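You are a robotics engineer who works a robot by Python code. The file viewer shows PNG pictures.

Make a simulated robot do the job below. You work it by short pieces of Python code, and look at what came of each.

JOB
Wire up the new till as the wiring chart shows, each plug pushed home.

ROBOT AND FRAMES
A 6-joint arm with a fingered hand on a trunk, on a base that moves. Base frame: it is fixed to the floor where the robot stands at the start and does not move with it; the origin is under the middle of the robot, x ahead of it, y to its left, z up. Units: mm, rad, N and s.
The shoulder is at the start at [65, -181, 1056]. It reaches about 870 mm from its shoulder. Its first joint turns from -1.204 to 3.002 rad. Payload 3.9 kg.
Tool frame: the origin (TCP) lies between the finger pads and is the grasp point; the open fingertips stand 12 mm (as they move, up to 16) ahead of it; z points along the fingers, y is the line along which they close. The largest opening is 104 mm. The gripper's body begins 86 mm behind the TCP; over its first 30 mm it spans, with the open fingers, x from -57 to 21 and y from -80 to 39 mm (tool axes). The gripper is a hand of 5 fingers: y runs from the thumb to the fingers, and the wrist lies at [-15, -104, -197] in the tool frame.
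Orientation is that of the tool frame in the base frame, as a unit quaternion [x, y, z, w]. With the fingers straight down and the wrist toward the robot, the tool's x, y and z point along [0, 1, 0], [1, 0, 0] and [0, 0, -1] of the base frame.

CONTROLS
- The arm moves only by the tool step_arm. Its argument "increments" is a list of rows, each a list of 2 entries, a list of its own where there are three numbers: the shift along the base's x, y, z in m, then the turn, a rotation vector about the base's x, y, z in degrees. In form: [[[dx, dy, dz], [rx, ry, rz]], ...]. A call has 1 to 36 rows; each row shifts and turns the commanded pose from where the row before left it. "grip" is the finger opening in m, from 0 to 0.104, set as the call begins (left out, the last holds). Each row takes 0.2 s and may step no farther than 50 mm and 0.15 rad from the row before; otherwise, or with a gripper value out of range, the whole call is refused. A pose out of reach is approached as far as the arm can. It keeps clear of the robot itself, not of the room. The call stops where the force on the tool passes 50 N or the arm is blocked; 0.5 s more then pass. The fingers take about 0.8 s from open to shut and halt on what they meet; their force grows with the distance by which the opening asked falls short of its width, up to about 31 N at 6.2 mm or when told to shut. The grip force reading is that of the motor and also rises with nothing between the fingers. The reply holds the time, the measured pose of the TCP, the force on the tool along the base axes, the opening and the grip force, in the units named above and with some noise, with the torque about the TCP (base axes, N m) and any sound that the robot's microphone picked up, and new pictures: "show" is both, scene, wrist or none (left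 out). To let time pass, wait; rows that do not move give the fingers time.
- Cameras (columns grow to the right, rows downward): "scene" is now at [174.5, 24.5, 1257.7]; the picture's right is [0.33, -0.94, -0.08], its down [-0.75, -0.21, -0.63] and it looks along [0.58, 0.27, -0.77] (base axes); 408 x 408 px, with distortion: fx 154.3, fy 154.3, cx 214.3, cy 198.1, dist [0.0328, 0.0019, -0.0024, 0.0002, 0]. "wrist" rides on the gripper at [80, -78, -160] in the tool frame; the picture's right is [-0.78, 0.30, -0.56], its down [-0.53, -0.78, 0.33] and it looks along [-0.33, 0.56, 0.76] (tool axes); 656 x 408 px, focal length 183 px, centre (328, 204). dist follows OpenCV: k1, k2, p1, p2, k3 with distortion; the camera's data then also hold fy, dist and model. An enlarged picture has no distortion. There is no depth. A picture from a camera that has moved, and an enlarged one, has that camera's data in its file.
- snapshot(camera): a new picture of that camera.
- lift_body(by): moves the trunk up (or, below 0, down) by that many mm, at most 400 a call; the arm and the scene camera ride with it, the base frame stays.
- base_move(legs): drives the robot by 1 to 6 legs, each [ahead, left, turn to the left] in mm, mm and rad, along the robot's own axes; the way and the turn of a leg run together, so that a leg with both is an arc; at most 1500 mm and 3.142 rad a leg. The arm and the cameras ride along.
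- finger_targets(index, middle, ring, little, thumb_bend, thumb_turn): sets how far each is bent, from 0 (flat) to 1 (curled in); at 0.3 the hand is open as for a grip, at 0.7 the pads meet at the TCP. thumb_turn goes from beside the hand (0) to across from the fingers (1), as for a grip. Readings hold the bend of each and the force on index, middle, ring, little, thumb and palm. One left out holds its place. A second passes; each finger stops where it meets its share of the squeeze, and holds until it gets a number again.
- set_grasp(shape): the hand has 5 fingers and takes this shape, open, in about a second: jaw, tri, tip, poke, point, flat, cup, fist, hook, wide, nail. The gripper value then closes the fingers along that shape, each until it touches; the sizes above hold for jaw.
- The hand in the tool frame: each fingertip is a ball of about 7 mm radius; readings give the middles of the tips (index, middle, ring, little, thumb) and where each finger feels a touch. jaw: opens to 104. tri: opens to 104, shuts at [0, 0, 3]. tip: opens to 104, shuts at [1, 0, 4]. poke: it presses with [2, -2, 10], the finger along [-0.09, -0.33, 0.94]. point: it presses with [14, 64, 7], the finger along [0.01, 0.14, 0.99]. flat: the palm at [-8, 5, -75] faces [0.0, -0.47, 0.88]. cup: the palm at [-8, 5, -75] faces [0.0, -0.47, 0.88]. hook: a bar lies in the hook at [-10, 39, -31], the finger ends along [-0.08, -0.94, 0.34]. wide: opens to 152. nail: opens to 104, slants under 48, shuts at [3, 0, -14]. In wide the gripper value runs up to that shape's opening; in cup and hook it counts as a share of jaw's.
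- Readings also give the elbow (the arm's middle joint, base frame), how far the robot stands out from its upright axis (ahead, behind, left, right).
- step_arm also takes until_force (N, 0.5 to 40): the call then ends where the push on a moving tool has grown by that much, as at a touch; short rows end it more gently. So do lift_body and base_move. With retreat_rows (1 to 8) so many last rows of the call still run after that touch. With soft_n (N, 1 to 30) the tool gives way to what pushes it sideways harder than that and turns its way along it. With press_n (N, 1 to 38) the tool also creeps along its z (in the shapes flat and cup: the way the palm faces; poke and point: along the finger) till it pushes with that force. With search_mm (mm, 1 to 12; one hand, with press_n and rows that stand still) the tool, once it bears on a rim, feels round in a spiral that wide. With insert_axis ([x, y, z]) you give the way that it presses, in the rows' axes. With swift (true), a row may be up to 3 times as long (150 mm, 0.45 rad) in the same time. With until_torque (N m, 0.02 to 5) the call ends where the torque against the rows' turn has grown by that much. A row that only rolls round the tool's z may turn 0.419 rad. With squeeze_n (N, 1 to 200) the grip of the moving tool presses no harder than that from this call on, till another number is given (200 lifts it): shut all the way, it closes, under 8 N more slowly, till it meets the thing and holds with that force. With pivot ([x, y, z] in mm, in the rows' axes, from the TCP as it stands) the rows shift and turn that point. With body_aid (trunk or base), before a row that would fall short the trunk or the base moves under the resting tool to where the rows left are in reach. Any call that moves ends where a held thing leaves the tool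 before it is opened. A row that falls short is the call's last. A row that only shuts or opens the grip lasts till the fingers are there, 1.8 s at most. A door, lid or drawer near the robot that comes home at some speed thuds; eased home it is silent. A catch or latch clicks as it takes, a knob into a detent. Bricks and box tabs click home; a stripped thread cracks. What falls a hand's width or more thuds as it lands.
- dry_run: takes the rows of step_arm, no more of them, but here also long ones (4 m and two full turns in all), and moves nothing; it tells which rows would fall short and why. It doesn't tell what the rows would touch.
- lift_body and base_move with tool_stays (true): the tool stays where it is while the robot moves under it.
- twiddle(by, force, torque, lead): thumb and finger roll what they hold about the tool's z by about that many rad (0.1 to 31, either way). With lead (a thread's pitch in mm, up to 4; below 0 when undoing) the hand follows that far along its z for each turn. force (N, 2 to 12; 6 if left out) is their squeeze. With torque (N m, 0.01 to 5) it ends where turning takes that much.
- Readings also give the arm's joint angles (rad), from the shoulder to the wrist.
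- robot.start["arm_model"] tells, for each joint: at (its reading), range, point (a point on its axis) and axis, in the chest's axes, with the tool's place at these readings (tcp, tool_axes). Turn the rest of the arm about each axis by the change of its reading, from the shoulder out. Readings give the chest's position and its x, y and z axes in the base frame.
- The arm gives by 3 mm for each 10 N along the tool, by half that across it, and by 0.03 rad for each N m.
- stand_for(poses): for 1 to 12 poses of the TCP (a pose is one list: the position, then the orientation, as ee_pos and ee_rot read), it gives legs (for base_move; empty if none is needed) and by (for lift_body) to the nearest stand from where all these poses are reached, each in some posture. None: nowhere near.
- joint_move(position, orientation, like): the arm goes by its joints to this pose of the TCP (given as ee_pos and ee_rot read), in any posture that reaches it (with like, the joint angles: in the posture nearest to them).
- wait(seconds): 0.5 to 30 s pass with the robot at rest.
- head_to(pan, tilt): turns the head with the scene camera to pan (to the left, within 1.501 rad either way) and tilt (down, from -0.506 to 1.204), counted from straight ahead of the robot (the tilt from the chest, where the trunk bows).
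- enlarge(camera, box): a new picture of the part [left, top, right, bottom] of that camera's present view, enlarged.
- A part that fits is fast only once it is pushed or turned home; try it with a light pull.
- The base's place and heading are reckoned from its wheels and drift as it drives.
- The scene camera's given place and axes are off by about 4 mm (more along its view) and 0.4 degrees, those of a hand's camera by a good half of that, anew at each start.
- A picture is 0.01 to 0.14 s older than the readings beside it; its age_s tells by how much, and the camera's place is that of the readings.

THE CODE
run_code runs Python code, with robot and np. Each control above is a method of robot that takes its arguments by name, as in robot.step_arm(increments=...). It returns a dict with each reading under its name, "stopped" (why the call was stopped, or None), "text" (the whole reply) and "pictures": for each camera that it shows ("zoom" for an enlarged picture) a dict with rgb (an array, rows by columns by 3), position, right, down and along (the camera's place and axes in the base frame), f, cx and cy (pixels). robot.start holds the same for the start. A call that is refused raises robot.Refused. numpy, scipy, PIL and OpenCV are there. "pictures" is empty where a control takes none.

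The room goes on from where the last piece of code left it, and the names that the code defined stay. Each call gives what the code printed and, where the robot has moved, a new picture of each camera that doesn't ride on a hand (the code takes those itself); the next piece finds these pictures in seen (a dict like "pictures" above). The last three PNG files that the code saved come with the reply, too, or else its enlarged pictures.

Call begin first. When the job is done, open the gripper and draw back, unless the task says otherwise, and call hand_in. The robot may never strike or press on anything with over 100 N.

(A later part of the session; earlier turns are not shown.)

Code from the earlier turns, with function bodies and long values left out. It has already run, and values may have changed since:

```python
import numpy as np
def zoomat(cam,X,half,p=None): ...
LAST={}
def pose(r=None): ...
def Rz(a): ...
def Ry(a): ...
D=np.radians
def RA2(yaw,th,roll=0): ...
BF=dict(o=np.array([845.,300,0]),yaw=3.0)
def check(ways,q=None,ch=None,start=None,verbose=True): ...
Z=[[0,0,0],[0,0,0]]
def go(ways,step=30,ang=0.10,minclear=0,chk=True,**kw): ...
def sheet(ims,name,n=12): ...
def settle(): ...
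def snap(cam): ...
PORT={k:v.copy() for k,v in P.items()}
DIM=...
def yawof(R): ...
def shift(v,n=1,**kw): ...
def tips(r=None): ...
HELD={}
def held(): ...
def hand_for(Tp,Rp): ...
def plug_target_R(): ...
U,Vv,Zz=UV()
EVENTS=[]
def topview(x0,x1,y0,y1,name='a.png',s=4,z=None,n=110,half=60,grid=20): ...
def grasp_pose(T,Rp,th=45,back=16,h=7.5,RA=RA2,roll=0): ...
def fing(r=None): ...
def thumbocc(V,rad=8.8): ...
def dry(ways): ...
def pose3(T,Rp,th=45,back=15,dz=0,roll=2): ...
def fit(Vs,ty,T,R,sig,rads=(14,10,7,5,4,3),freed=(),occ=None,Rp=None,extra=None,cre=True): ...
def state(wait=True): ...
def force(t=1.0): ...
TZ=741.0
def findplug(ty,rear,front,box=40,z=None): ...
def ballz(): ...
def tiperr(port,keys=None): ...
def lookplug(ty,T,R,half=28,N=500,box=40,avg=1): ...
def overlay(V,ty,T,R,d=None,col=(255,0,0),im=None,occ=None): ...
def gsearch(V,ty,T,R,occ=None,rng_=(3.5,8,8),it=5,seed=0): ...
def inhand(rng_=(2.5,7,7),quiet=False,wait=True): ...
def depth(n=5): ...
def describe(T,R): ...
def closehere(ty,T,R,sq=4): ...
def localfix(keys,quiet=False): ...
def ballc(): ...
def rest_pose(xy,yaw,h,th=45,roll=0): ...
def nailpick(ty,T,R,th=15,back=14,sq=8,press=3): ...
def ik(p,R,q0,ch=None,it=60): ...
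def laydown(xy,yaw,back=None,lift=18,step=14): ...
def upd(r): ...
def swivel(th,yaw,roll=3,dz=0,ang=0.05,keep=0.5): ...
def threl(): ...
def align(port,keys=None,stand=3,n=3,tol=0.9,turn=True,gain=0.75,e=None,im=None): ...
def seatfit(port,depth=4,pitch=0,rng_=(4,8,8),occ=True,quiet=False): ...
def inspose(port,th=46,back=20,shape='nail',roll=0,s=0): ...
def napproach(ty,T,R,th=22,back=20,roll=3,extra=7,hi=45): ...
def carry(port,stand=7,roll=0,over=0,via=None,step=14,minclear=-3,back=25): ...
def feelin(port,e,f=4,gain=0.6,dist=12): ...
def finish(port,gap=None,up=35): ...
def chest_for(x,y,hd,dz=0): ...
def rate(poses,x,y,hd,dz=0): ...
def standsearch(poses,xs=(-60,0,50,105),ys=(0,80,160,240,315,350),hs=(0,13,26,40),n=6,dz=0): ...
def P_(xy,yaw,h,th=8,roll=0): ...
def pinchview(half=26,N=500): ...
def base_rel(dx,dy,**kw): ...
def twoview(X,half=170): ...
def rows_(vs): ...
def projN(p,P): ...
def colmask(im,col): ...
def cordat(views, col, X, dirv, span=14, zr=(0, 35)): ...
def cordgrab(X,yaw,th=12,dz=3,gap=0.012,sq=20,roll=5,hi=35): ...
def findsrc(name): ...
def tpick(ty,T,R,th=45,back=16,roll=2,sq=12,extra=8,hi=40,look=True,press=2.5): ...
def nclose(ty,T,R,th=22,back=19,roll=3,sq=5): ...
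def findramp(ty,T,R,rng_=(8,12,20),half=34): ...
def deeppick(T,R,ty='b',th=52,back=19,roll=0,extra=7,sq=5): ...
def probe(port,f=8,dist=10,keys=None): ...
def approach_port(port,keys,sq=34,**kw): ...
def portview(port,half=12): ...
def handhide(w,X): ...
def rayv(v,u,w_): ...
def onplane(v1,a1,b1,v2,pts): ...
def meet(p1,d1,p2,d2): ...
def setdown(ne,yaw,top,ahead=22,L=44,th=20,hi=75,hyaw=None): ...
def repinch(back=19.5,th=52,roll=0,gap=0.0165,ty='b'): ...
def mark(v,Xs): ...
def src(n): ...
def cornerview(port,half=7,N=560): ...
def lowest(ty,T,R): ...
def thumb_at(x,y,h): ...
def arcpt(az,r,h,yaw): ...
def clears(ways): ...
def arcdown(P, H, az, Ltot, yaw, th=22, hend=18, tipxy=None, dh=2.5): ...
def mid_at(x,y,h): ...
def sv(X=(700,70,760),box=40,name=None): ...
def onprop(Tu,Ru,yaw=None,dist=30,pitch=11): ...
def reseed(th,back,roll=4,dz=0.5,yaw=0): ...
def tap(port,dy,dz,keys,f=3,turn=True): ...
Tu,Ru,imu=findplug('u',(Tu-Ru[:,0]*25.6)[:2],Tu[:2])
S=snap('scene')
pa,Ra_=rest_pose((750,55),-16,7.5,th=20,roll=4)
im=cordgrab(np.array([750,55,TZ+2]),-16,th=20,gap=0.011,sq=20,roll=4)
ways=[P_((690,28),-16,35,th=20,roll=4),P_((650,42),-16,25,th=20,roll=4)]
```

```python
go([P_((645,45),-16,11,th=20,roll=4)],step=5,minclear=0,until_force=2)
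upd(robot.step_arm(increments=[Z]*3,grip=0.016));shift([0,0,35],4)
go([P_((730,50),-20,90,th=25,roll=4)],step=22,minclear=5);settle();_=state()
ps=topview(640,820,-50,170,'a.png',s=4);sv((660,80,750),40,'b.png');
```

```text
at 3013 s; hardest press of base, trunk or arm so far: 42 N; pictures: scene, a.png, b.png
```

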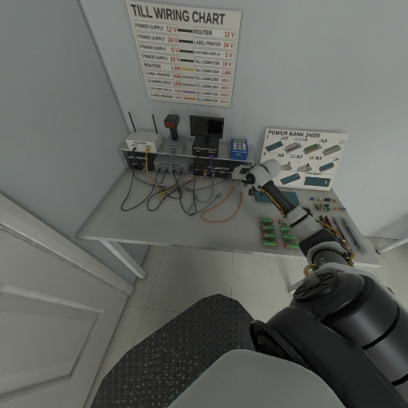

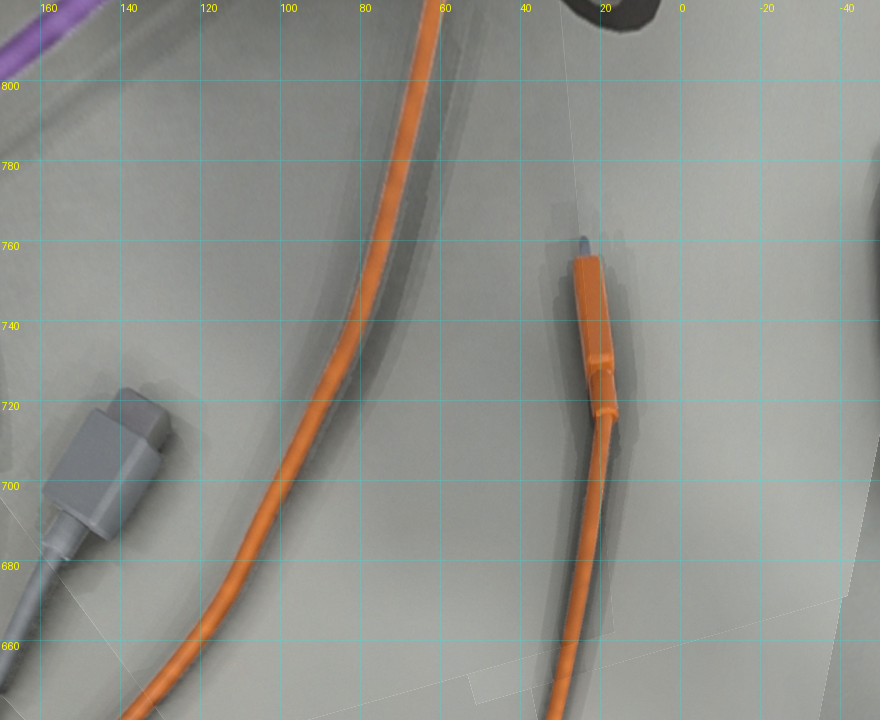

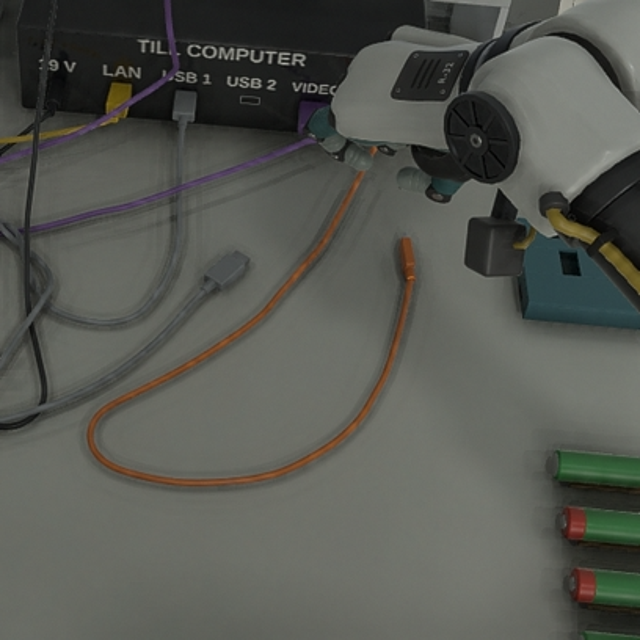

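```python
DIM['d']={'L':25.8,'W':7,'H':12,'Lt':6.5,'Wt':2.8,'Ht':8.3}
Td,Rd,imd=findplug('d',(728,20),(754,23))
upd(robot.step_arm(increments=[Z],grip=0.036));_=state();tp=tips();print(tp)
Rg=RA2(yawof(Rd),22,4);c=Td-Rd[:,0]*13
def thp(dy,h): return (np.r_[(c+Rd[:,1]*dy)[:2],TZ+h]-Rg@tp[1],Rg)
ways=[thp(-15,45),thp(-15,16)];print(clears(ways))
go(ways,step=12,minclear=3,until_force=2);settle();_=state();im0=pinchview(45);print(ballz())
go([thp(3,15)],step=2,minclear=3,until_force=2);go([thp(-3,45)],step=8,minclear=3);_=state()
sheet([imd,im0,pinchview(55)],'a.png')
```

```text
plug [750.97  23.24 746.86] yaw 7.6 [-2.79  0.22 -0.03 -0.    0.01  0.02]
[[  2.5  25.  -14.6]
 [  2.1 -26.1 -14.8]]
{'table': (12.0, 'hand8'), 'bank': (16.1, 'hand7')}
[21.1, 17.7]
at 3023 s; hardest press of base, trunk or arm so far: 42 N; pictures: scene, a.png
```

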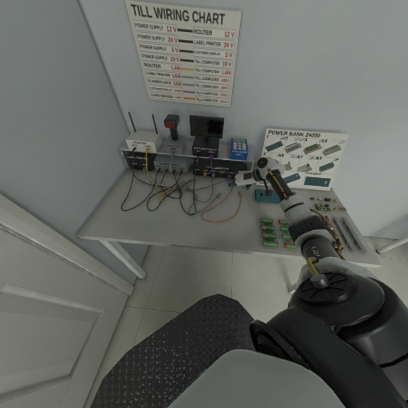

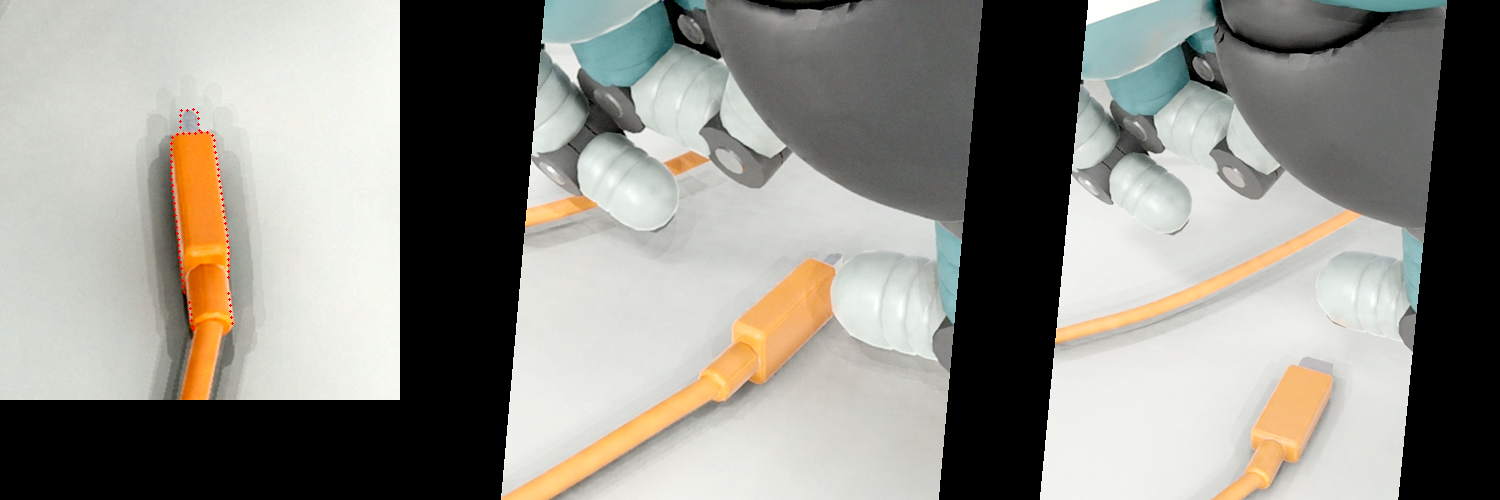

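```python
ps=topview(690,790,-10,90,'b.png',s=6,grid=10)
Tb,Rb,imb=findplug('c',(727,29),(749,40));describe(Tb,Rb)
sheet([imb],'a.png')
for th in (15,22,30):
    pg,Rg=grasp_pose(Tb,Rb,th,13,7.5,RA2,4);ways=[(pg+[-8,0,45],Rg),(pg,Rg)];c=check(ways)
    print(th,dry(ways).split('\n')[0][:60],clears(ways) if c else None)
```

```text
plug [747.83  35.72 743.94] yaw 19.7 [-3.42 -0.91 -0.22  0.    0.02 -0.12]
plug [747.83  35.72 743.94] ypr [19.7   0.96  0.18] axis height front/mid/rear [2.9, 3.2, 3.4]
check: clear (2.1, 'hand8', 'table') margin 0.43 q6 1.34 q [ 0.99  0.69  0.    0.47  1.17 -1.5  -1.99]
15 every row is in reach {'table': (2.1, 'hand8'), 'board': (25.5, 'fore'), 'bank': (11.3, 'hand7')}
check: clear (2.0, 'hand8', 'table') margin 0.60 q6 1.28 q [ 0.71  0.76  0.    0.85  1.37 -1.4  -1.89]
22 every row is in reach {'table': (2.0, 'hand8'), 'board': (46.9, 'wrist'), 'bank': (9.5, 'hand7')}
check: clear (1.7, 'hand8', 'table') margin 0.77 q6 1.22 q [ 0.54  0.81  0.    1.04  1.5  -1.23 -1.91]
30 every row is in reach {'table': (1.7, 'hand8'), 'bank': (7.4, 'hand7'), 'batt': (42.6, 'cam')}
at 3023 s; hardest press of base, trunk or arm so far: 42 N; pictures: scene, b.png, a.png
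```

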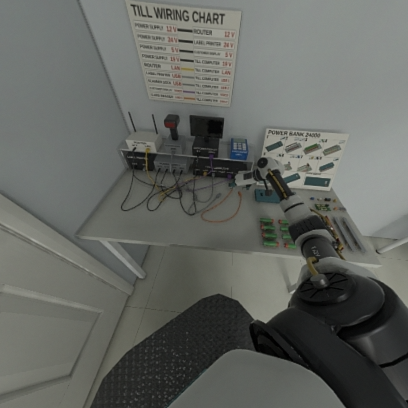

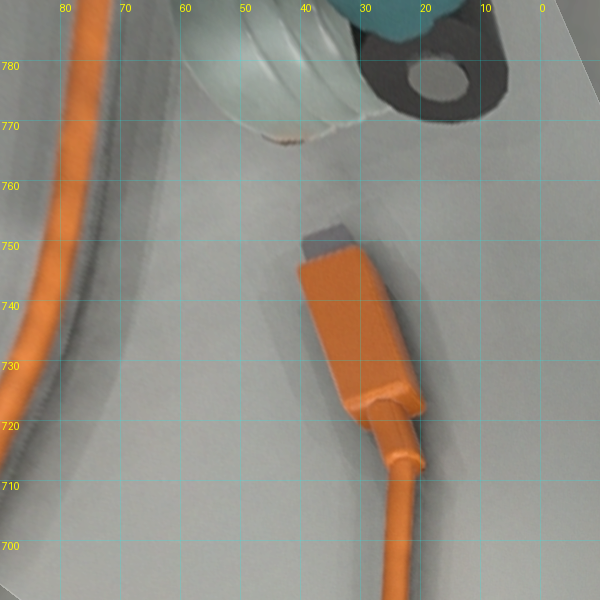

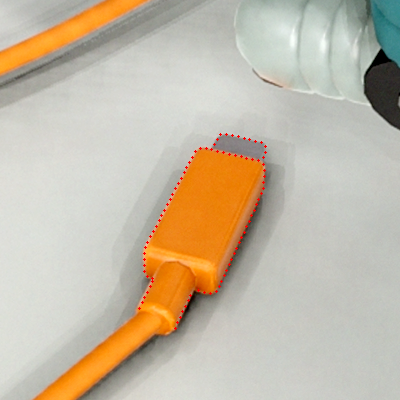

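```python
Tb,Rb,im0=napproach('c',Tb,Rb,th=22,back=13,roll=4,extra=7)
im=nclose('c',Tb,Rb,th=22,back=13,roll=4,sq=6)
shift([0,0,8],4);fing();im2,V=inhand(rng_=(2.5,7,7))
sheet([im0,im2],'a.png');print(ballz(),threl())
```

```text
check: clear (-0.0, 'hand8', 'table') margin 0.60 q6 1.29 q [ 0.72  0.75  0.    0.84  1.37 -1.39 -1.9 ]
refit [ 2.47 -0.13 -0.08 -0.   -0.   -0.  ]
plug [750.22  36.35 743.87] ypr [19.47  0.79 -0.11] axis height front/mid/rear [2.9, 3.1, 3.2]
before descent [-12.02  -0.07   7.31]
  >> 3030.2 stopped in row 7: the force on the tool changed by as much as was asked; the commanded pos {}
at touch [-12.91  -1.86   3.66]
t 3032.6 gap 7.4 gf 5.5 ff [6.6, 0.0, 0.0, 0.0, 6.9, 0.0] tips [[4.2, 10.0, -13.1], [3.3, -11.7, -16.0]] touch [1.8, 4.8, -10.3] [3.4, -8.5, -11.0]
ball z [6.3, 7.9] [-15.19  -1.61   4.07]
in hand: score 0.87 pinch [-14.68   0.15   4.6 ] ypr [20.45  0.2  -1.44] moved [-0.   1.  -0.9  0.9 -2. ]
t 3034.3 gap 6.4 gf 2.5 ff [2.9, 0.0, 0.0, 0.0, 2.9, 0.1] tips [[4.2, 10.0, -13.1], [3.3, -11.7, -16.0]] touch [3.1, 3.6, -11.3] [3.8, -8.3, -12.4]
in hand: score 0.84 pinch [-14.36   0.23   5.5 ] ypr [20.01 -2.39 -1.56] moved [ 0.1  1.  -1.4  0.1  0.6]
[11.3, 12.9] 19.553426323028248
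at 3035 s; hardest press of base, trunk or arm so far: 42 N; pictures: scene, a.png
```

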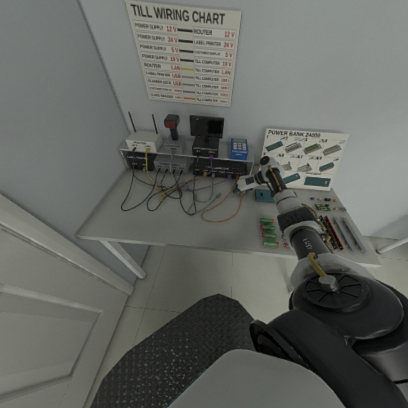

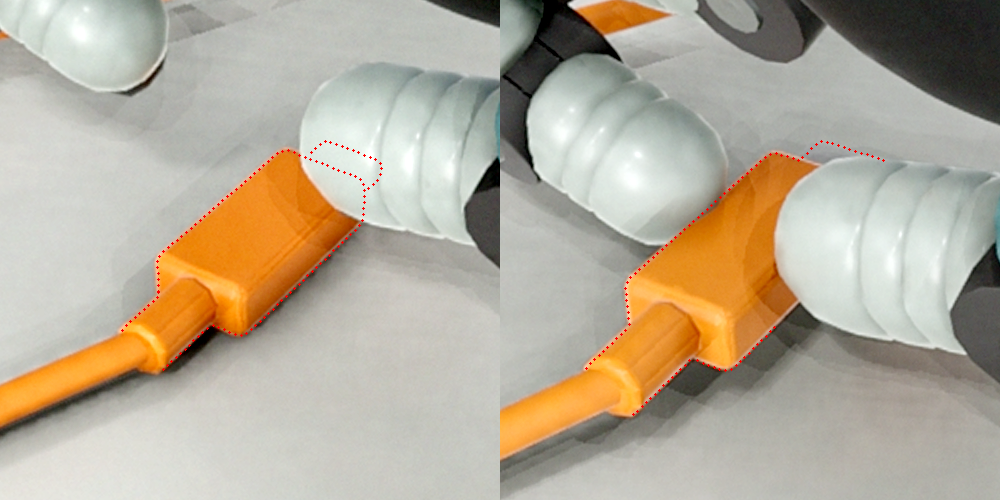

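```python
upd(robot.step_arm(increments=[Z]*2,grip=0.0,squeeze_n=9))
Tp,Rp=onprop(Tu,Ru,yaw=-24,pitch=7,dist=26);pn,Rn=hand_for(Tp,Rp);p0,R0=pose()
ways=[(p0+[0,0,32],R0),(pn+[22,25,45],Rn),(pn+[0,0,36],Rn),(pn+[0,0,15],Rn)];print(dry(ways+[(pn,Rn)]).split('\n')[0],clears(ways+[(pn,Rn)]))
go(ways,step=8,ang=0.08,minclear=-3,until_force=3);settle();_=state();fing()
im,V=inhand(rng_=(3,8,8))
Tu,Ru,imu=findplug('u',(Tu-Ru[:,0]*25.6)[:2],Tu[:2])
sheet([im,imu,sv((660,110,750),34)],'a.png');T,R=held();print(T,Rz(D(yawof(R))).T@(T-Tu))
```

```text
every row is in reach {'table': (4.8, 'hand8')}
t 3045.7 gap 6.9 gf 4.1 ff [3.0, 0.0, 0.1, 0.1, 3.0, 0.0] tips [[4.2, 10.0, -13.1], [3.3, -11.7, -16.0]] touch [3.2, 3.7, -10.3] [3.2, -8.4, -11.7]
in hand: score 0.82 pinch [-14.47   0.23   6.  ] ypr [-22.67   6.11  -0.19] moved [ 0.2  0.6 -0.7  0.9 -0.4]
plug [714.2  139.26 745.58] yaw -32.8 [ 0.31 -1.47  0.43  0.   -0.01  0.01]
[739.78 129.75 762.48] [27.27  1.08 16.9 ]
at 3046 s; hardest press of base, trunk or arm so far: 42 N; pictures: scene, a.png
```

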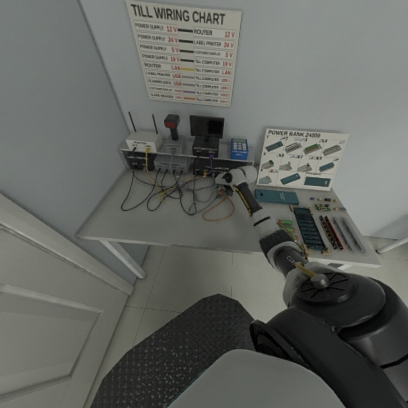

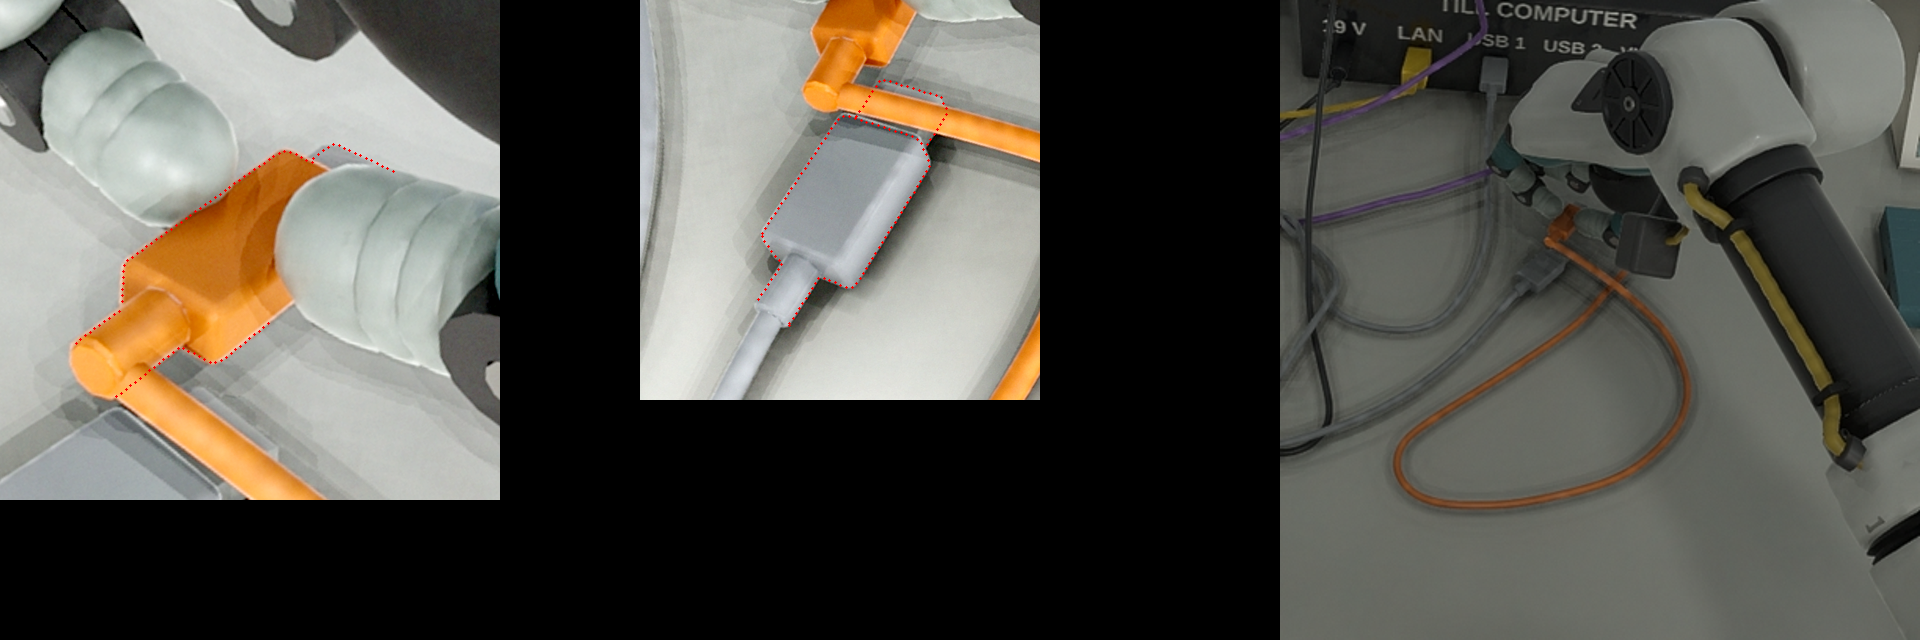

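```python
shift([-32,10,4],6);shift([30,-10,-3],6);settle();im,V=inhand(rng_=(3,8,8));T,R=held();e=Rz(D(yawof(R))).T@(T-Tu);print(e)
v=Rz(D(yawof(R)))@np.array([25.5-e[0],-e[1]*0.7,0]);v[2]=-(T[2]-TZ-5.0)
shift(v,14,until_force=1.5);_=state();fing();im,V=inhand(rng_=(3,12,8));T,R=held();describe(T,R);print(ballz())
upd(robot.step_arm(increments=[Z]*3,grip=0.021));shift([0,0,16],4);shift([0,0,28],3)
upd(robot.set_grasp(shape='tip'));upd(robot.step_arm(increments=[Z],grip=0.02));_=state()
V=lookplug('c',T,R);oc=thumbocc(V);T0,R0,sc,b=gsearch(V,'c',T,R,oc,(6,8,8));print(sc,b)
d=T0-V['position'];d/=np.linalg.norm(d);T0=T0+d*(TZ+3.5-T0[2])/d[2]
T,R,_,x=fit(V,'c',T0,R0,[1,1,.3,.03,.03,.03],occ=oc);describe(T,R)
sheet([im,overlay(V,'c',T,R)],'a.png')
```

```text
in hand: score 0.83 pinch [-14.56   0.21   6.19] ypr [-22.77   5.67   0.56] moved [-0.1  0.2 -0.4 -0.2  0.1]
[23.75 -0.31 15.98]
t 3053.9 gap 6.9 gf 3.9 ff [3.4, 0.0, 0.1, 0.0, 3.3, 0.0] tips [[4.1, 8.8, -12.9], [3.3, -11.7, -16.0]] touch [2.7, 3.2, -9.7] [3.5, -7.6, -12.2]
in hand: score 0.85 pinch [-15.15  -0.94   5.23] ypr [-24.56  17.52  -2.27] moved [-0.4 -2.5 11.5 -1.3 -1.7]
plug [735.64 128.77 743.85] ypr [-24.56  17.52  -2.27] axis height front/mid/rear [2.9, 7.4, 10.6]
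[11.7, 13.2]
0.5421742615942431 [ 4.26 -6.44 -0.52 -5.13 -6.37]
plug [744.02 123.6  744.96] ypr [-31.84  15.4   -7.82] axis height front/mid/rear [4.0, 7.9, 10.8]
at 3062 s; hardest press of base, trunk or arm so far: 42 N; pictures: scene, a.png
```

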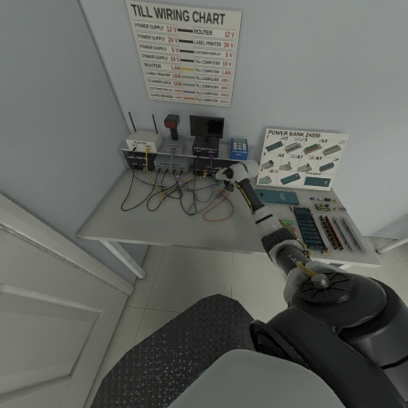

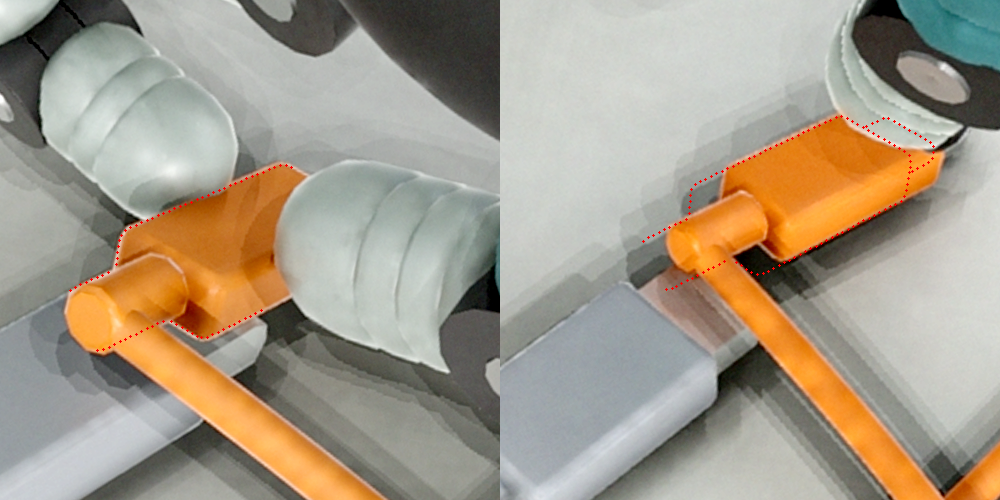

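```python
shift([8,-4,10],2);settle();_=state()
T=T+R[:,0]*4;T[2]=TZ+3.6;R=Rz(D(yawof(R)))@Ry(D(11))
V=lookplug('c',T,R);oc=thumbocc(V);T0,R0,sc,b=gsearch(V,'c',T,R,oc,(4,6,6));print(sc,b)
d=T0-V['position'];d/=np.linalg.norm(d);T0=T0+d*(TZ+3.5-T0[2])/d[2]
T,R,_,x=fit(V,'c',T0,R0,[1,1,.3,.03,.03,.03],occ=oc);describe(T,R)
Tu,Ru,imu=findplug('u',(Tu-Ru[:,0]*25.6)[:2],Tu[:2]);print(Rz(D(yawof(R))).T@(T-Tu))
sheet([overlay(V,'c',T,R),imu],'a.png')
```

```text
0.8072010269531834 [ 1.59 -2.27  1.35 -2.26  1.41]
plug [749.41 119.78 744.31] ypr [-34.69  11.88  -1.9 ] axis height front/mid/rear [3.3, 6.4, 8.6]
plug [713.1  139.38 745.59] yaw -32.4 [-0.99 -0.64  0.31  0.   -0.01  0.01]
[41.01  4.55 -1.28]
at 3064 s; hardest press of base, trunk or arm so far: 42 N; pictures: scene, a.png
```

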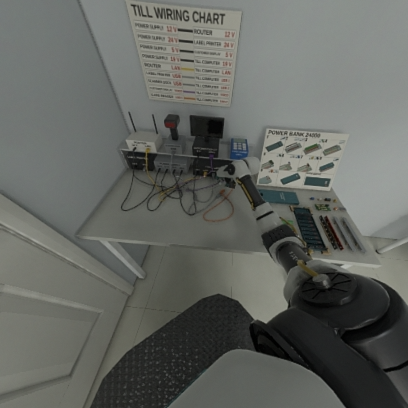

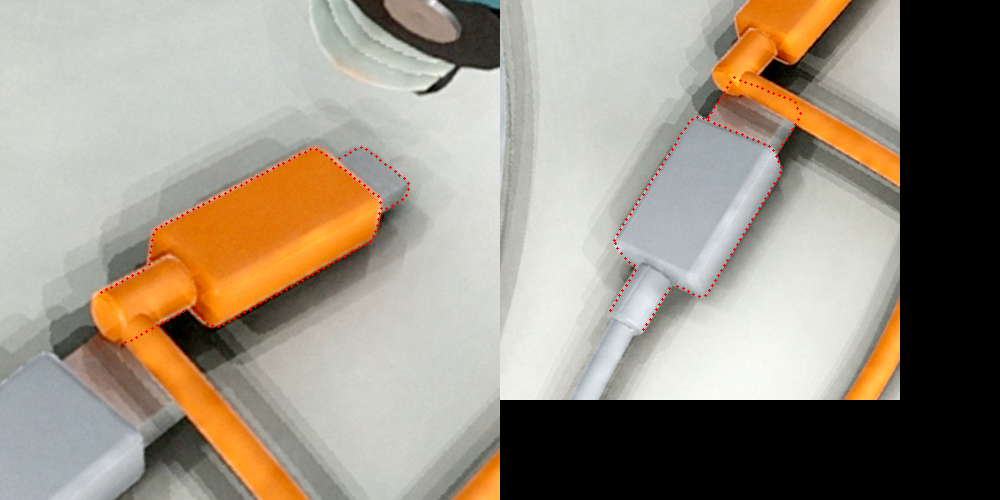

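```python
def refit(ty,T,R,rng_=(2.5,3,3)):
    V=lookplug(ty,T,R,half=24,box=34);oc=thumbocc(V);T0,R0,sc,b=gsearch(V,ty,T,R,oc,rng_)
    d=T0-V['position'];d/=np.linalg.norm(d);T0=T0+d*np.clip((TZ+3.5-T0[2])/d[2],-3,3)*0.6
    T1,R1,_,x=fit(V,ty,T0,R0,[.5,.5,.3,.02,.02,.03],rads=(4,3,2),occ=oc);p,Rm=pose();e=R1.T@(p+Rm@tips().mean(0)-T1)
    print('score %.2f'%sc,end=' ');describe(T1,R1);print('   tips in plug frame',e,'balls',ballz());return T1,R1,e,overlay(V,ty,T1,R1,occ=oc)
upd(robot.step_arm(increments=[Z],grip=0.019))
pg,Rg=pose3(T,R,th=47,back=21,dz=0,roll=4);pg=pg-Rg[:,1]*tips().mean(0)[1]
ways=[(pg+[0,0,35],Rg),(pg+[0,0,14],Rg)];print(clears(ways+[(pg,Rg)]))
go(ways,step=14,minclear=0);settle();_=state();T,R,e,im0=refit('c',T,R)
v=R@np.array([-21-e[0],-e[1],0]);v[2]=0;shift(v*0.8+[0,0,-8],5,hold=1);_=state();T,R,e,im1=refit('c',T,R)
sheet([im0,im1],'a.png')
```

```text
{'table': (15.3, 'hand8')}
score 0.82 plug [748.99 120.59 744.57] ypr [-35.82  10.43  -3.07] axis height front/mid/rear [3.6, 6.3, 8.2]
   tips in plug frame [-23.08  -2.56  13.98] balls [22.2, 21.1]
score 0.77 plug [748.   118.59 744.43] ypr [-35.69  10.52  -3.4 ] axis height front/mid/rear [3.4, 6.2, 8.1]
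   tips in plug frame [-19.8    1.5    6.58] balls [13.9, 12.9]
at 3069 s; hardest press of base, trunk or arm so far: 42 N; pictures: scene, a.png
```

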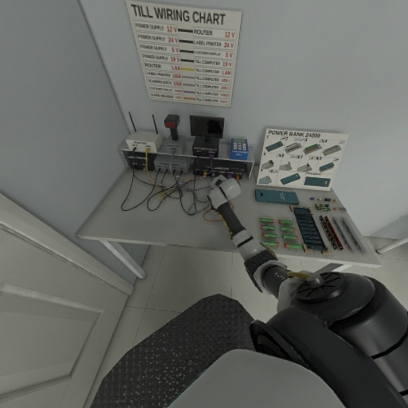

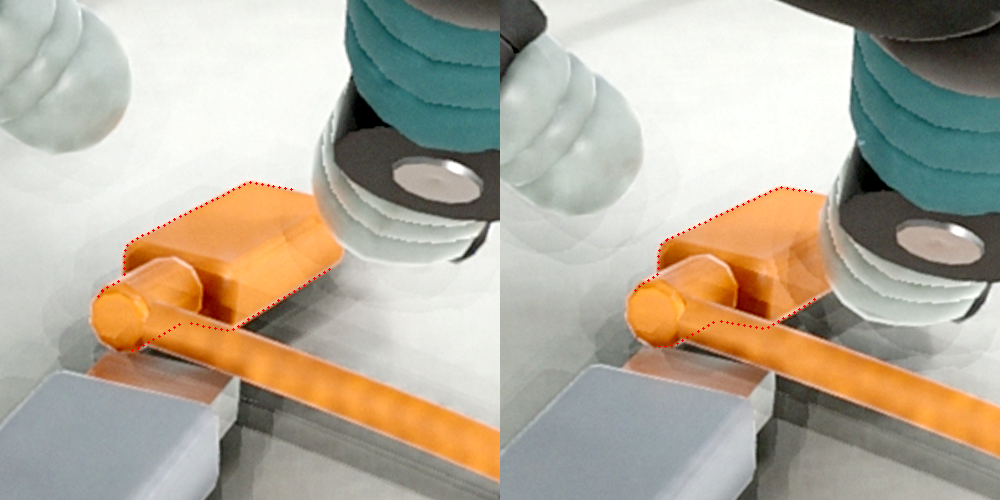

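```python
v=R@np.array([-2.5,-1.0,0]);v[2]=0;shift(v,2)
shift([0,0,-8],9,until_force=2.5);_=state();print(LAST['mean force']);T,R,e,im1=refit('c',T,R);fing()
sheet([im1],'a.png')
```

```text
>> 3071.4 stopped in row 8: the force on the tool changed by as much as was asked; the commanded pos {}
[-0.07, 0.07, 1.23]
score 0.77 plug [748.87 120.36 744.68] ypr [-35.7   10.55  -1.8 ] axis height front/mid/rear [3.7, 6.4, 8.4]
   tips in plug frame [-22.4   -1.17   1.71] balls [10.2, 8.7]
t 3071.9 gap 20.7 gf 0.0 ff [0.0, 0.1, 0.1, 0.0, 1.9, 0.0] tips [[-0.3, 16.8, 4.2], [0.3, -18.0, 2.8]] touch None [3.8, -20.3, 11.8]
at 3072 s; hardest press of base, trunk or arm so far: 42 N; pictures: scene, a.png
```

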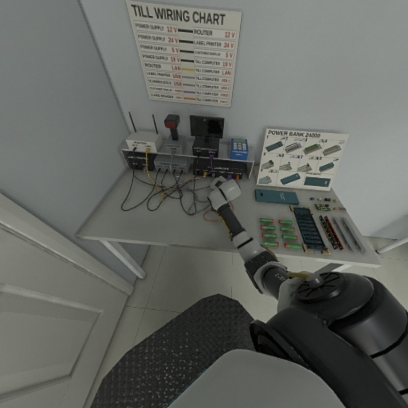

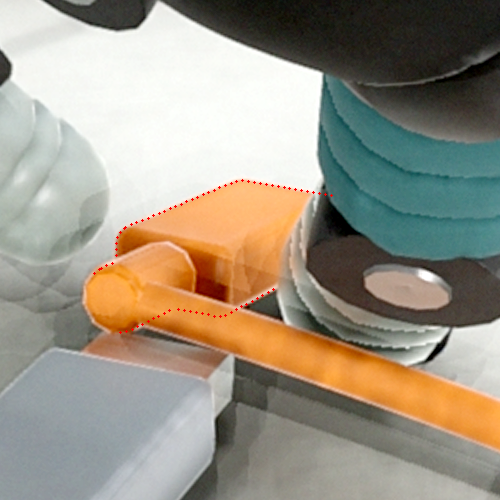

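```python
v=R@np.array([1.0,0.5,0]);v[2]=-2.2;shift(v,4,until_force=4);_=state();print(LAST['mean force']);T,R,e,im1=refit('c',T,R)
closehere('c',T,R,sq=6);print(ballz());d=depth(2);im2,V=inhand(rng_=(2.5,4,4));print(threl())
sheet([im1,im2],'a.png')
```

```text
[-1.45, 0.33, 5.21]
score 0.75 plug [748.   121.04 744.29] ypr [-35.86  10.49  -1.04] axis height front/mid/rear [3.3, 6.0, 8.0]
   tips in plug frame [-20.78   0.15   1.91] balls [9.2, 8.7]
t 3075.6 gap 6.6 gf 5.9 ff [6.0, 0.0, 0.0, 0.0, 8.4, 0.1] tips [[1.5, 11.3, 3.5], [-2.5, -11.0, 3.3]] touch [0.5, 5.4, 3.1] [-0.7, -7.8, 5.7]
[6.7, 7.7]
touch [[0.2, 6.0, 3.6], [-1.4, -8.1, 6.1]] depth [-1.35  2.2 ] mean 0.42 gf 5.8
in hand: score 0.66 pinch [-20.91   0.39   0.15] ypr [-33.86   9.15  -9.52] moved [ 0.7 -0.  -1.2  2.1 -7.5]
44.323991169897305
at 3077 s; hardest press of base, trunk or arm so far: 42 N; pictures: scene, a.png
```

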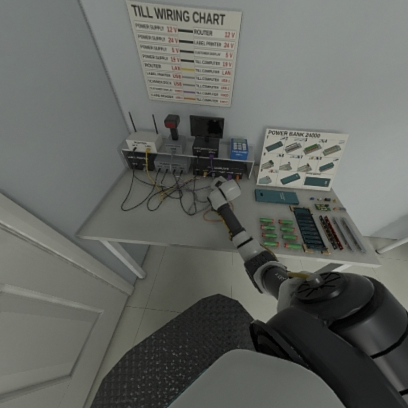

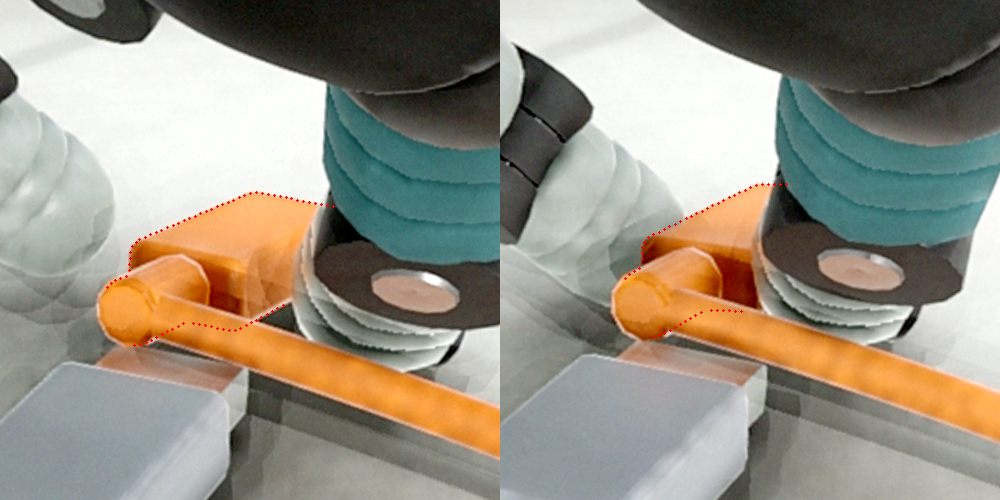

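```python
upd(robot.step_arm(increments=[Z]*2,grip=0.0,squeeze_n=9));shift([0,0,10],4);fing()
upd(robot.step_arm(increments=[Z]*3,grip=0.0,squeeze_n=15));d=depth(2)
im1,V=inhand(rng_=(2,4,4));print(threl());fing()
for k in range(2): shift([6,-6,4],2);shift([-6,6,-4],2)
upd(robot.wait(seconds=4));d=depth(2);im2,V=inhand(rng_=(2,4,4));print(threl());fing()
sheet([im1,im2],'a.png')
```

```text
t 3078.9 gap 5.6 gf 3.9 ff [4.3, 0.0, 0.0, 0.1, 4.4, 0.1] tips [[0.4, 11.4, 4.3], [-1.6, -10.9, 3.3]] touch [0.8, 6.6, 4.8] [-1.6, -5.4, 3.6]
touch [[0.6, 5.9, 4.0], [-1.4, -6.0, 3.0]] depth [-1.63  0.77] mean -0.43 gf 6.8
in hand: score 0.68 pinch [-20.78   0.09   0.19] ypr [-30.6   10.45 -11.76] moved [ 0.2  0.6  0.5  3.6 -4. ]
45.82377152151957
t 3081.2 gap 6.6 gf 6.8 ff [7.1, 0.0, 0.0, 0.0, 7.0, 0.1] tips [[1.5, 11.0, 4.0], [-2.1, -11.3, 3.8]] touch [0.5, 5.6, 4.7] [-0.9, -5.8, 3.6]
touch [[0.8, 6.0, 4.2], [-1.2, -6.2, 2.6]] depth [-1.61  1.01] mean -0.30 gf 6.3
in hand: score 0.66 pinch [-20.37  -0.12   0.02] ypr [-31.1   10.8  -12.75] moved [ 0.  -0.2  0.6  0.7 -1.1]
46.03876888694393
t 3089.9 gap 6.5 gf 7.0 ff [7.5, 0.1, 0.0, 0.1, 7.5, 0.0] tips [[0.6, 10.4, 4.2], [-1.6, -11.7, 3.2]] touch [1.4, 5.1, 3.7] [-0.7, -5.5, 2.8]
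at 3090 s; hardest press of base, trunk or arm so far: 42 N; pictures: scene, a.png
```

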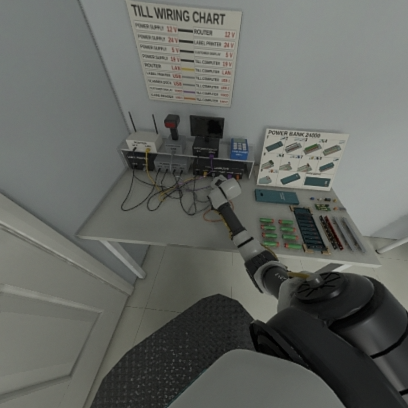

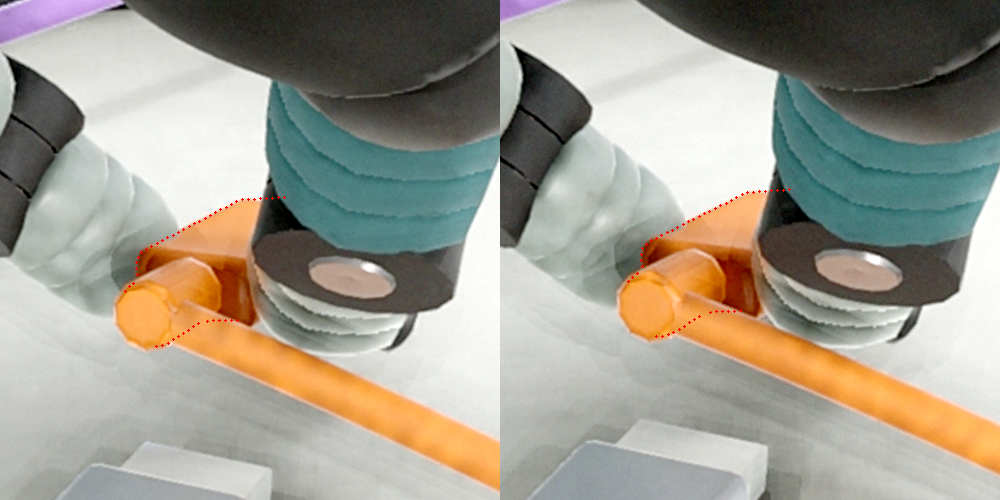

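```python
upd(robot.step_arm(increments=[Z]*2,grip=0.0,squeeze_n=20))
Rl_=RA2(BF['yaw']-2,46,8);p0,R0=pose()
pl=np.array([775,70,TZ+48.])
ways=[(p0+[0,0,25],R0),(pl,Rl_)];print(dry(ways).split('\n')[0],clears(ways))
go(ways,step=10,ang=0.08,minclear=3,until_force=4);settle();d=depth(2);im,V=inhand(rng_=(2,5,5));print(threl());fing()
sheet([im,V['rgb']],'a.png')
```

```text
every row is in reach {'table': (46.0, 'hand8'), 'batt': (47.6, 'cam')}
touch [[1.4, 5.9, 4.6], [-1.2, -5.5, 3.0]] depth [-1.05  1.14] mean 0.04 gf 9.1
in hand: score 0.83 pinch [-20.44  -0.04   0.16] ypr [ 5.2  -0.06 -3.69] moved [-0.4  0.7  0.   0.8  3.6]
46.343799803313594
t 3097.3 gap 6.6 gf 9.2 ff [9.4, 0.1, 0.0, 0.0, 9.4, 0.0] tips [[2.8, 10.0, 4.3], [-2.2, -11.0, 2.9]] touch [1.3, 6.3, 3.3] [-1.4, -6.0, 3.7]
at 3097 s; hardest press of base, trunk or arm so far: 42 N; pictures: scene, a.png
```

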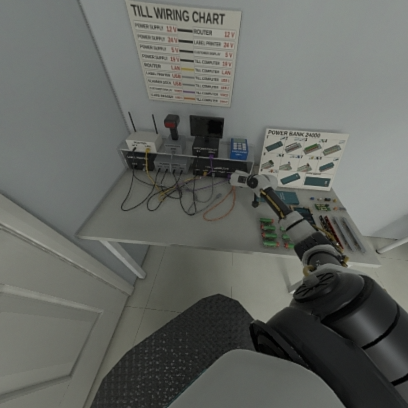

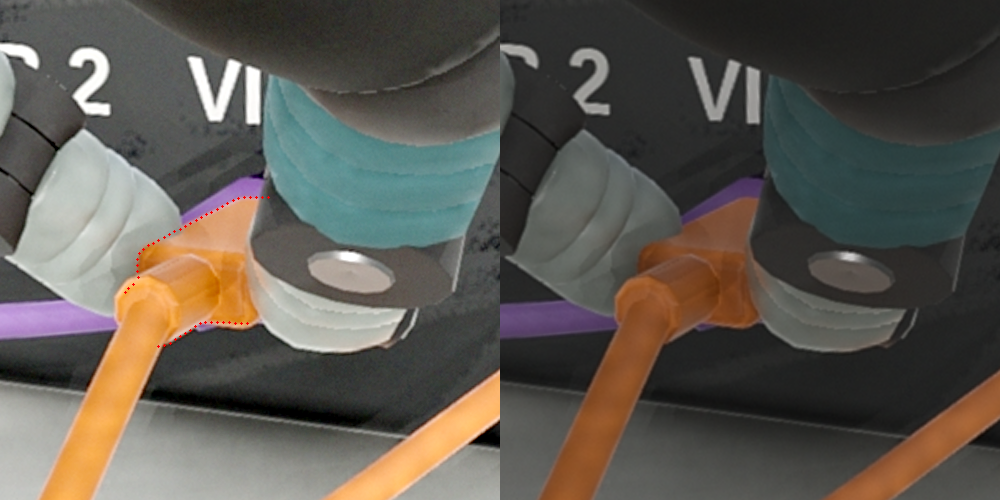

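```python
pn,Rn=hand_for(PORT['CR']-U*(6.5+35),plug_target_R());pf,Rf=hand_for(PORT['CR'],plug_target_R())
ways=[(pn,Rn)];print(dry(ways+[(pf,Rf)]).split('\n')[0],clears(ways),clears(ways+[(pf,Rf)]))
go(ways,step=10,ang=0.08,minclear=5,until_force=4);settle();im,V=inhand();fing()
KC=['CR','DV','D5','TC','TV','TU2','TU1']
if HELD['score']>0.6 and abs(HELD['pinch'][2])<1.5:
    carry('CR',stand=8,step=8,minclear=3)
    im2,e=tiperr('CR',keys=KC);print(threl());sheet([im,im2],'a.png')
```

```text
every row is in reach {'upper': (59.7, 'hand12')} {'lower': (43.2, 'hand8'), 'shelf': (39.6, 'hand8'), 'upper': (19.4, 'hand12'), 'board': (46.7, 'hand9')}
in hand: score 0.83 pinch [-20.25  -0.01   0.1 ] ypr [ 1.66 -0.25  2.61] moved [-0.  -0.1  0.2  0.9  0.9]
t 3103.2 gap 6.6 gf 9.0 ff [9.4, 0.0, 0.0, 0.0, 9.3, 0.0] tips [[2.8, 10.0, 4.3], [-2.2, -11.0, 2.9]] touch [0.6, 5.4, 4.0] [-1.2, -6.4, 3.3]
t 3104.9 gap 5.7 gf 9.3 ff [9.1, 0.1, 0.1, 0.1, 9.1, 0.0] tips [[0.3, 10.4, 4.1], [-0.2, -11.4, 2.8]] touch [1.3, 6.1, 4.2] [-0.5, -6.5, 4.5]
in hand: score 0.77 pinch [-20.06  -0.1    0.16] ypr [-0.31  1.12  4.45] moved [-0.5 -0.1  0.8 -1.9  2.4]
  local ['DV*', 'TC*', 'TV*', 'TU2'] [0.33 0.91 0.78] rms 0.37
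  tip error [-10.31  -0.23  -4.85]
46.43803012676805
at 3105 s; hardest press of base, trunk or arm so far: 42 N; pictures: scene, a.png
```

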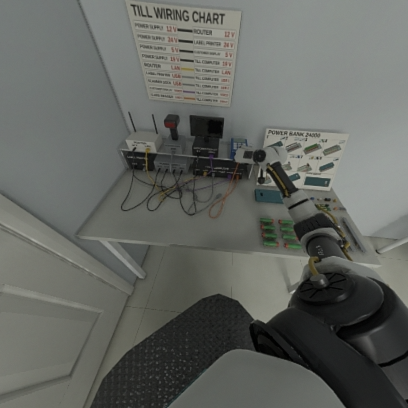

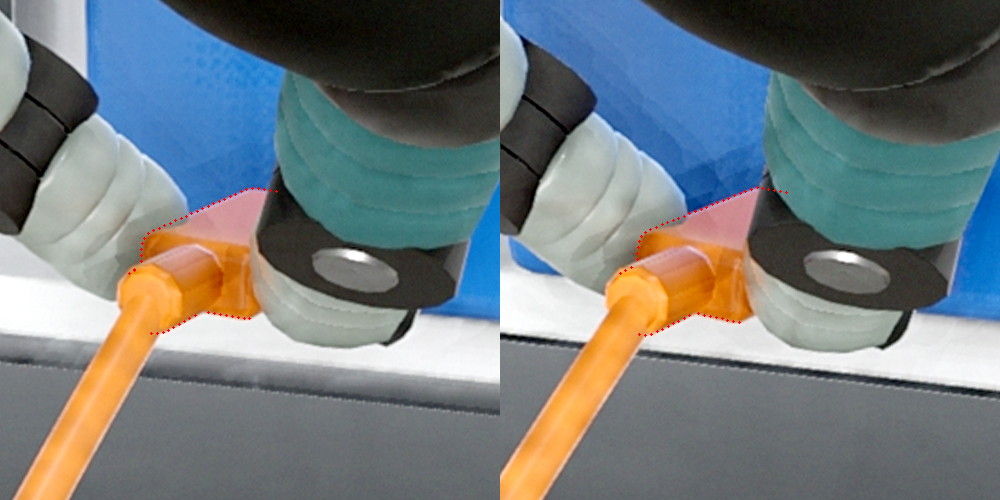

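```python
im,e=align('CR',keys=KC,stand=3,n=4,e=e,im=im2,gain=0.8,tol=0.7);fing()
sheet([im],'a.png')
```

```text
in hand: score 0.89 pinch [-20.47   0.4    0.72] ypr [ 4.14  1.77 -3.31] moved [ 0.1 -0.5  2.2  1.1 -3.4]
  local ['DV*', 'TC*', 'TV*', 'TU2*'] [0.24 1.25 1.29] rms 0.28
  tip error [-1.1  -0.06 -0.18]
in hand: score 0.91 pinch [-20.92   0.2    0.81] ypr [ 1.78 -3.17  1.46] moved [ 0.1  0.1 -2.2 -0.2  0.9]
  local ['DV*', 'TC*', 'TV*', 'TU2*'] [ 0.54 -0.34 -0.28] rms 0.28
  tip error [-1.79 -0.23  1.43]
in hand: score 0.87 pinch [-21.15   0.19   0.71] ypr [ 3.24  0.42 -2.46] moved [ 0.  -0.2  0.6  0.6 -3.1]
  local ['DV*', 'TC*', 'TV*', 'TU2*'] [0.71 0.36 0.02] rms 0.32
  tip error [-3.9  -0.03  0.43]
t 3110.4 gap 5.8 gf 8.6 ff [9.2, 0.1, 0.1, 0.0, 9.2, 0.0] tips [[1.0, 10.7, 4.1], [-1.8, -9.7, 2.6]] touch [0.0, 7.2, 3.8] [-1.0, -5.0, 3.4]
at 3110 s; hardest press of base, trunk or arm so far: 42 N; pictures: scene, a.png
```

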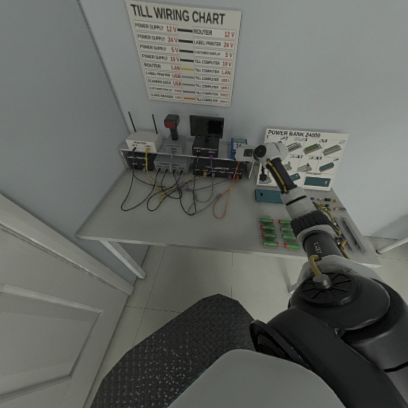

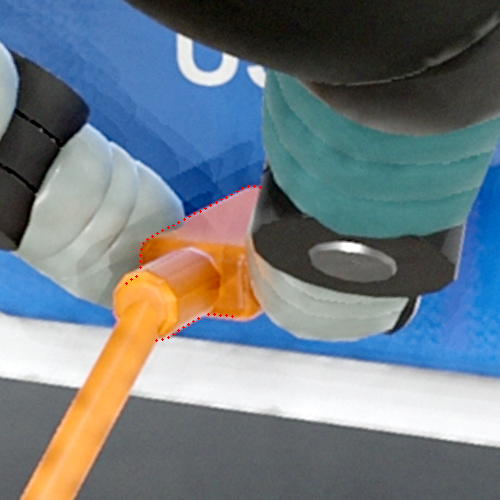

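```python
def feel2(port,keys,v,f,n):
    _=state(False);p0=pose()[0];f0=force(0.5);n0=len(EVENTS)
    r=shift(v,n,until_force=f);F=force(0.6);_=state(False);mv=(pose()[0]-p0)@Rz(D(BF['yaw']))
    print('moved',mv,'F',F,'F0',f0,[ev[2] for ev in EVENTS[n0:]]);im,e=tiperr(port,keys);fing();return im,e
im,e=feel2('CR',KC,U*10,3,13)
sheet([im],'a.png')
```

```text
>> 3113.3 stopped in row 9: the force on the tool changed by as much as was asked; the commanded pos {}
moved [5.95 0.48 0.46] F [-1.27 -0.32  0.09] F0 [-0.28  0.13 -0.41] [{}]
in hand: score 0.80 pinch [-19.9   -0.41   0.77] ypr [ 4.61  0.72 -0.56] moved [0.1 0.9 0.5 1.  1.4]
  local ['DV*', 'TC*', 'TV*', 'TU2*'] [ 1.15 -0.58 -0.04] rms 0.35
  tip error [0.36 1.02 0.21]
t 3114.4 gap 5.0 gf 9.0 ff [9.8, 0.0, 0.0, 0.0, 8.9, 0.0] tips [[0.4, 10.1, 4.5], [-0.8, -11.6, 2.9]] touch [0.9, 7.4, 4.1] [0.2, -6.4, 2.5]
at 3114 s; hardest press of base, trunk or arm so far: 42 N; pictures: scene, a.png
```

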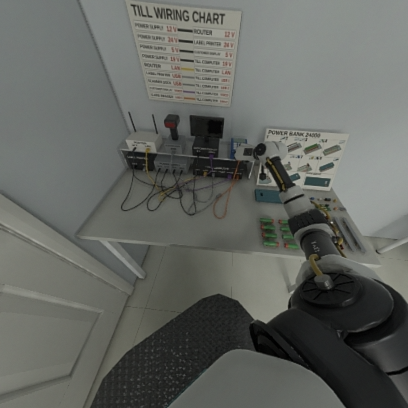

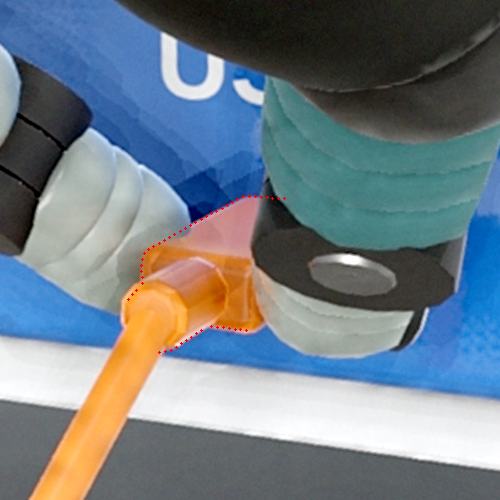

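```python
upd(robot.step_arm(increments=[Z]*2,grip=0.0,squeeze_n=22))
im,e=feel2('CR',KC,U*8-Vv*0.3,6,10)
sheet([im],'a.png')
```

```text
>> 3117.3 stopped in row 7: the force on the tool changed by as much as was asked; the commanded pos {}
moved [ 2.   -0.02  0.03] F [-3.78  0.38  0.77] F0 [-1.16  0.69 -0.17] [{}]
in hand: score 0.88 pinch [-20.7    0.08   0.46] ypr [ 9.    2.74 -7.16] moved [ 0.4 -0.5  1.6  3.2 -4.3]
  local ['DV*', 'TC*', 'TV*', 'TU2*'] [1.67 1.23 0.2 ] rms 0.38
  tip error [ 2.14  1.38 -0.46]
t 3118.4 gap 5.4 gf 22.6 ff [24.2, 0.0, 0.0, 0.1, 22.9, 0.0] tips [[2.1, 9.9, 3.6], [-2.0, -10.2, 3.0]] touch [1.4, 5.9, 3.7] [-0.4, -5.8, 3.2]
at 3118 s; hardest press of base, trunk or arm so far: 42 N; pictures: scene, a.png
```

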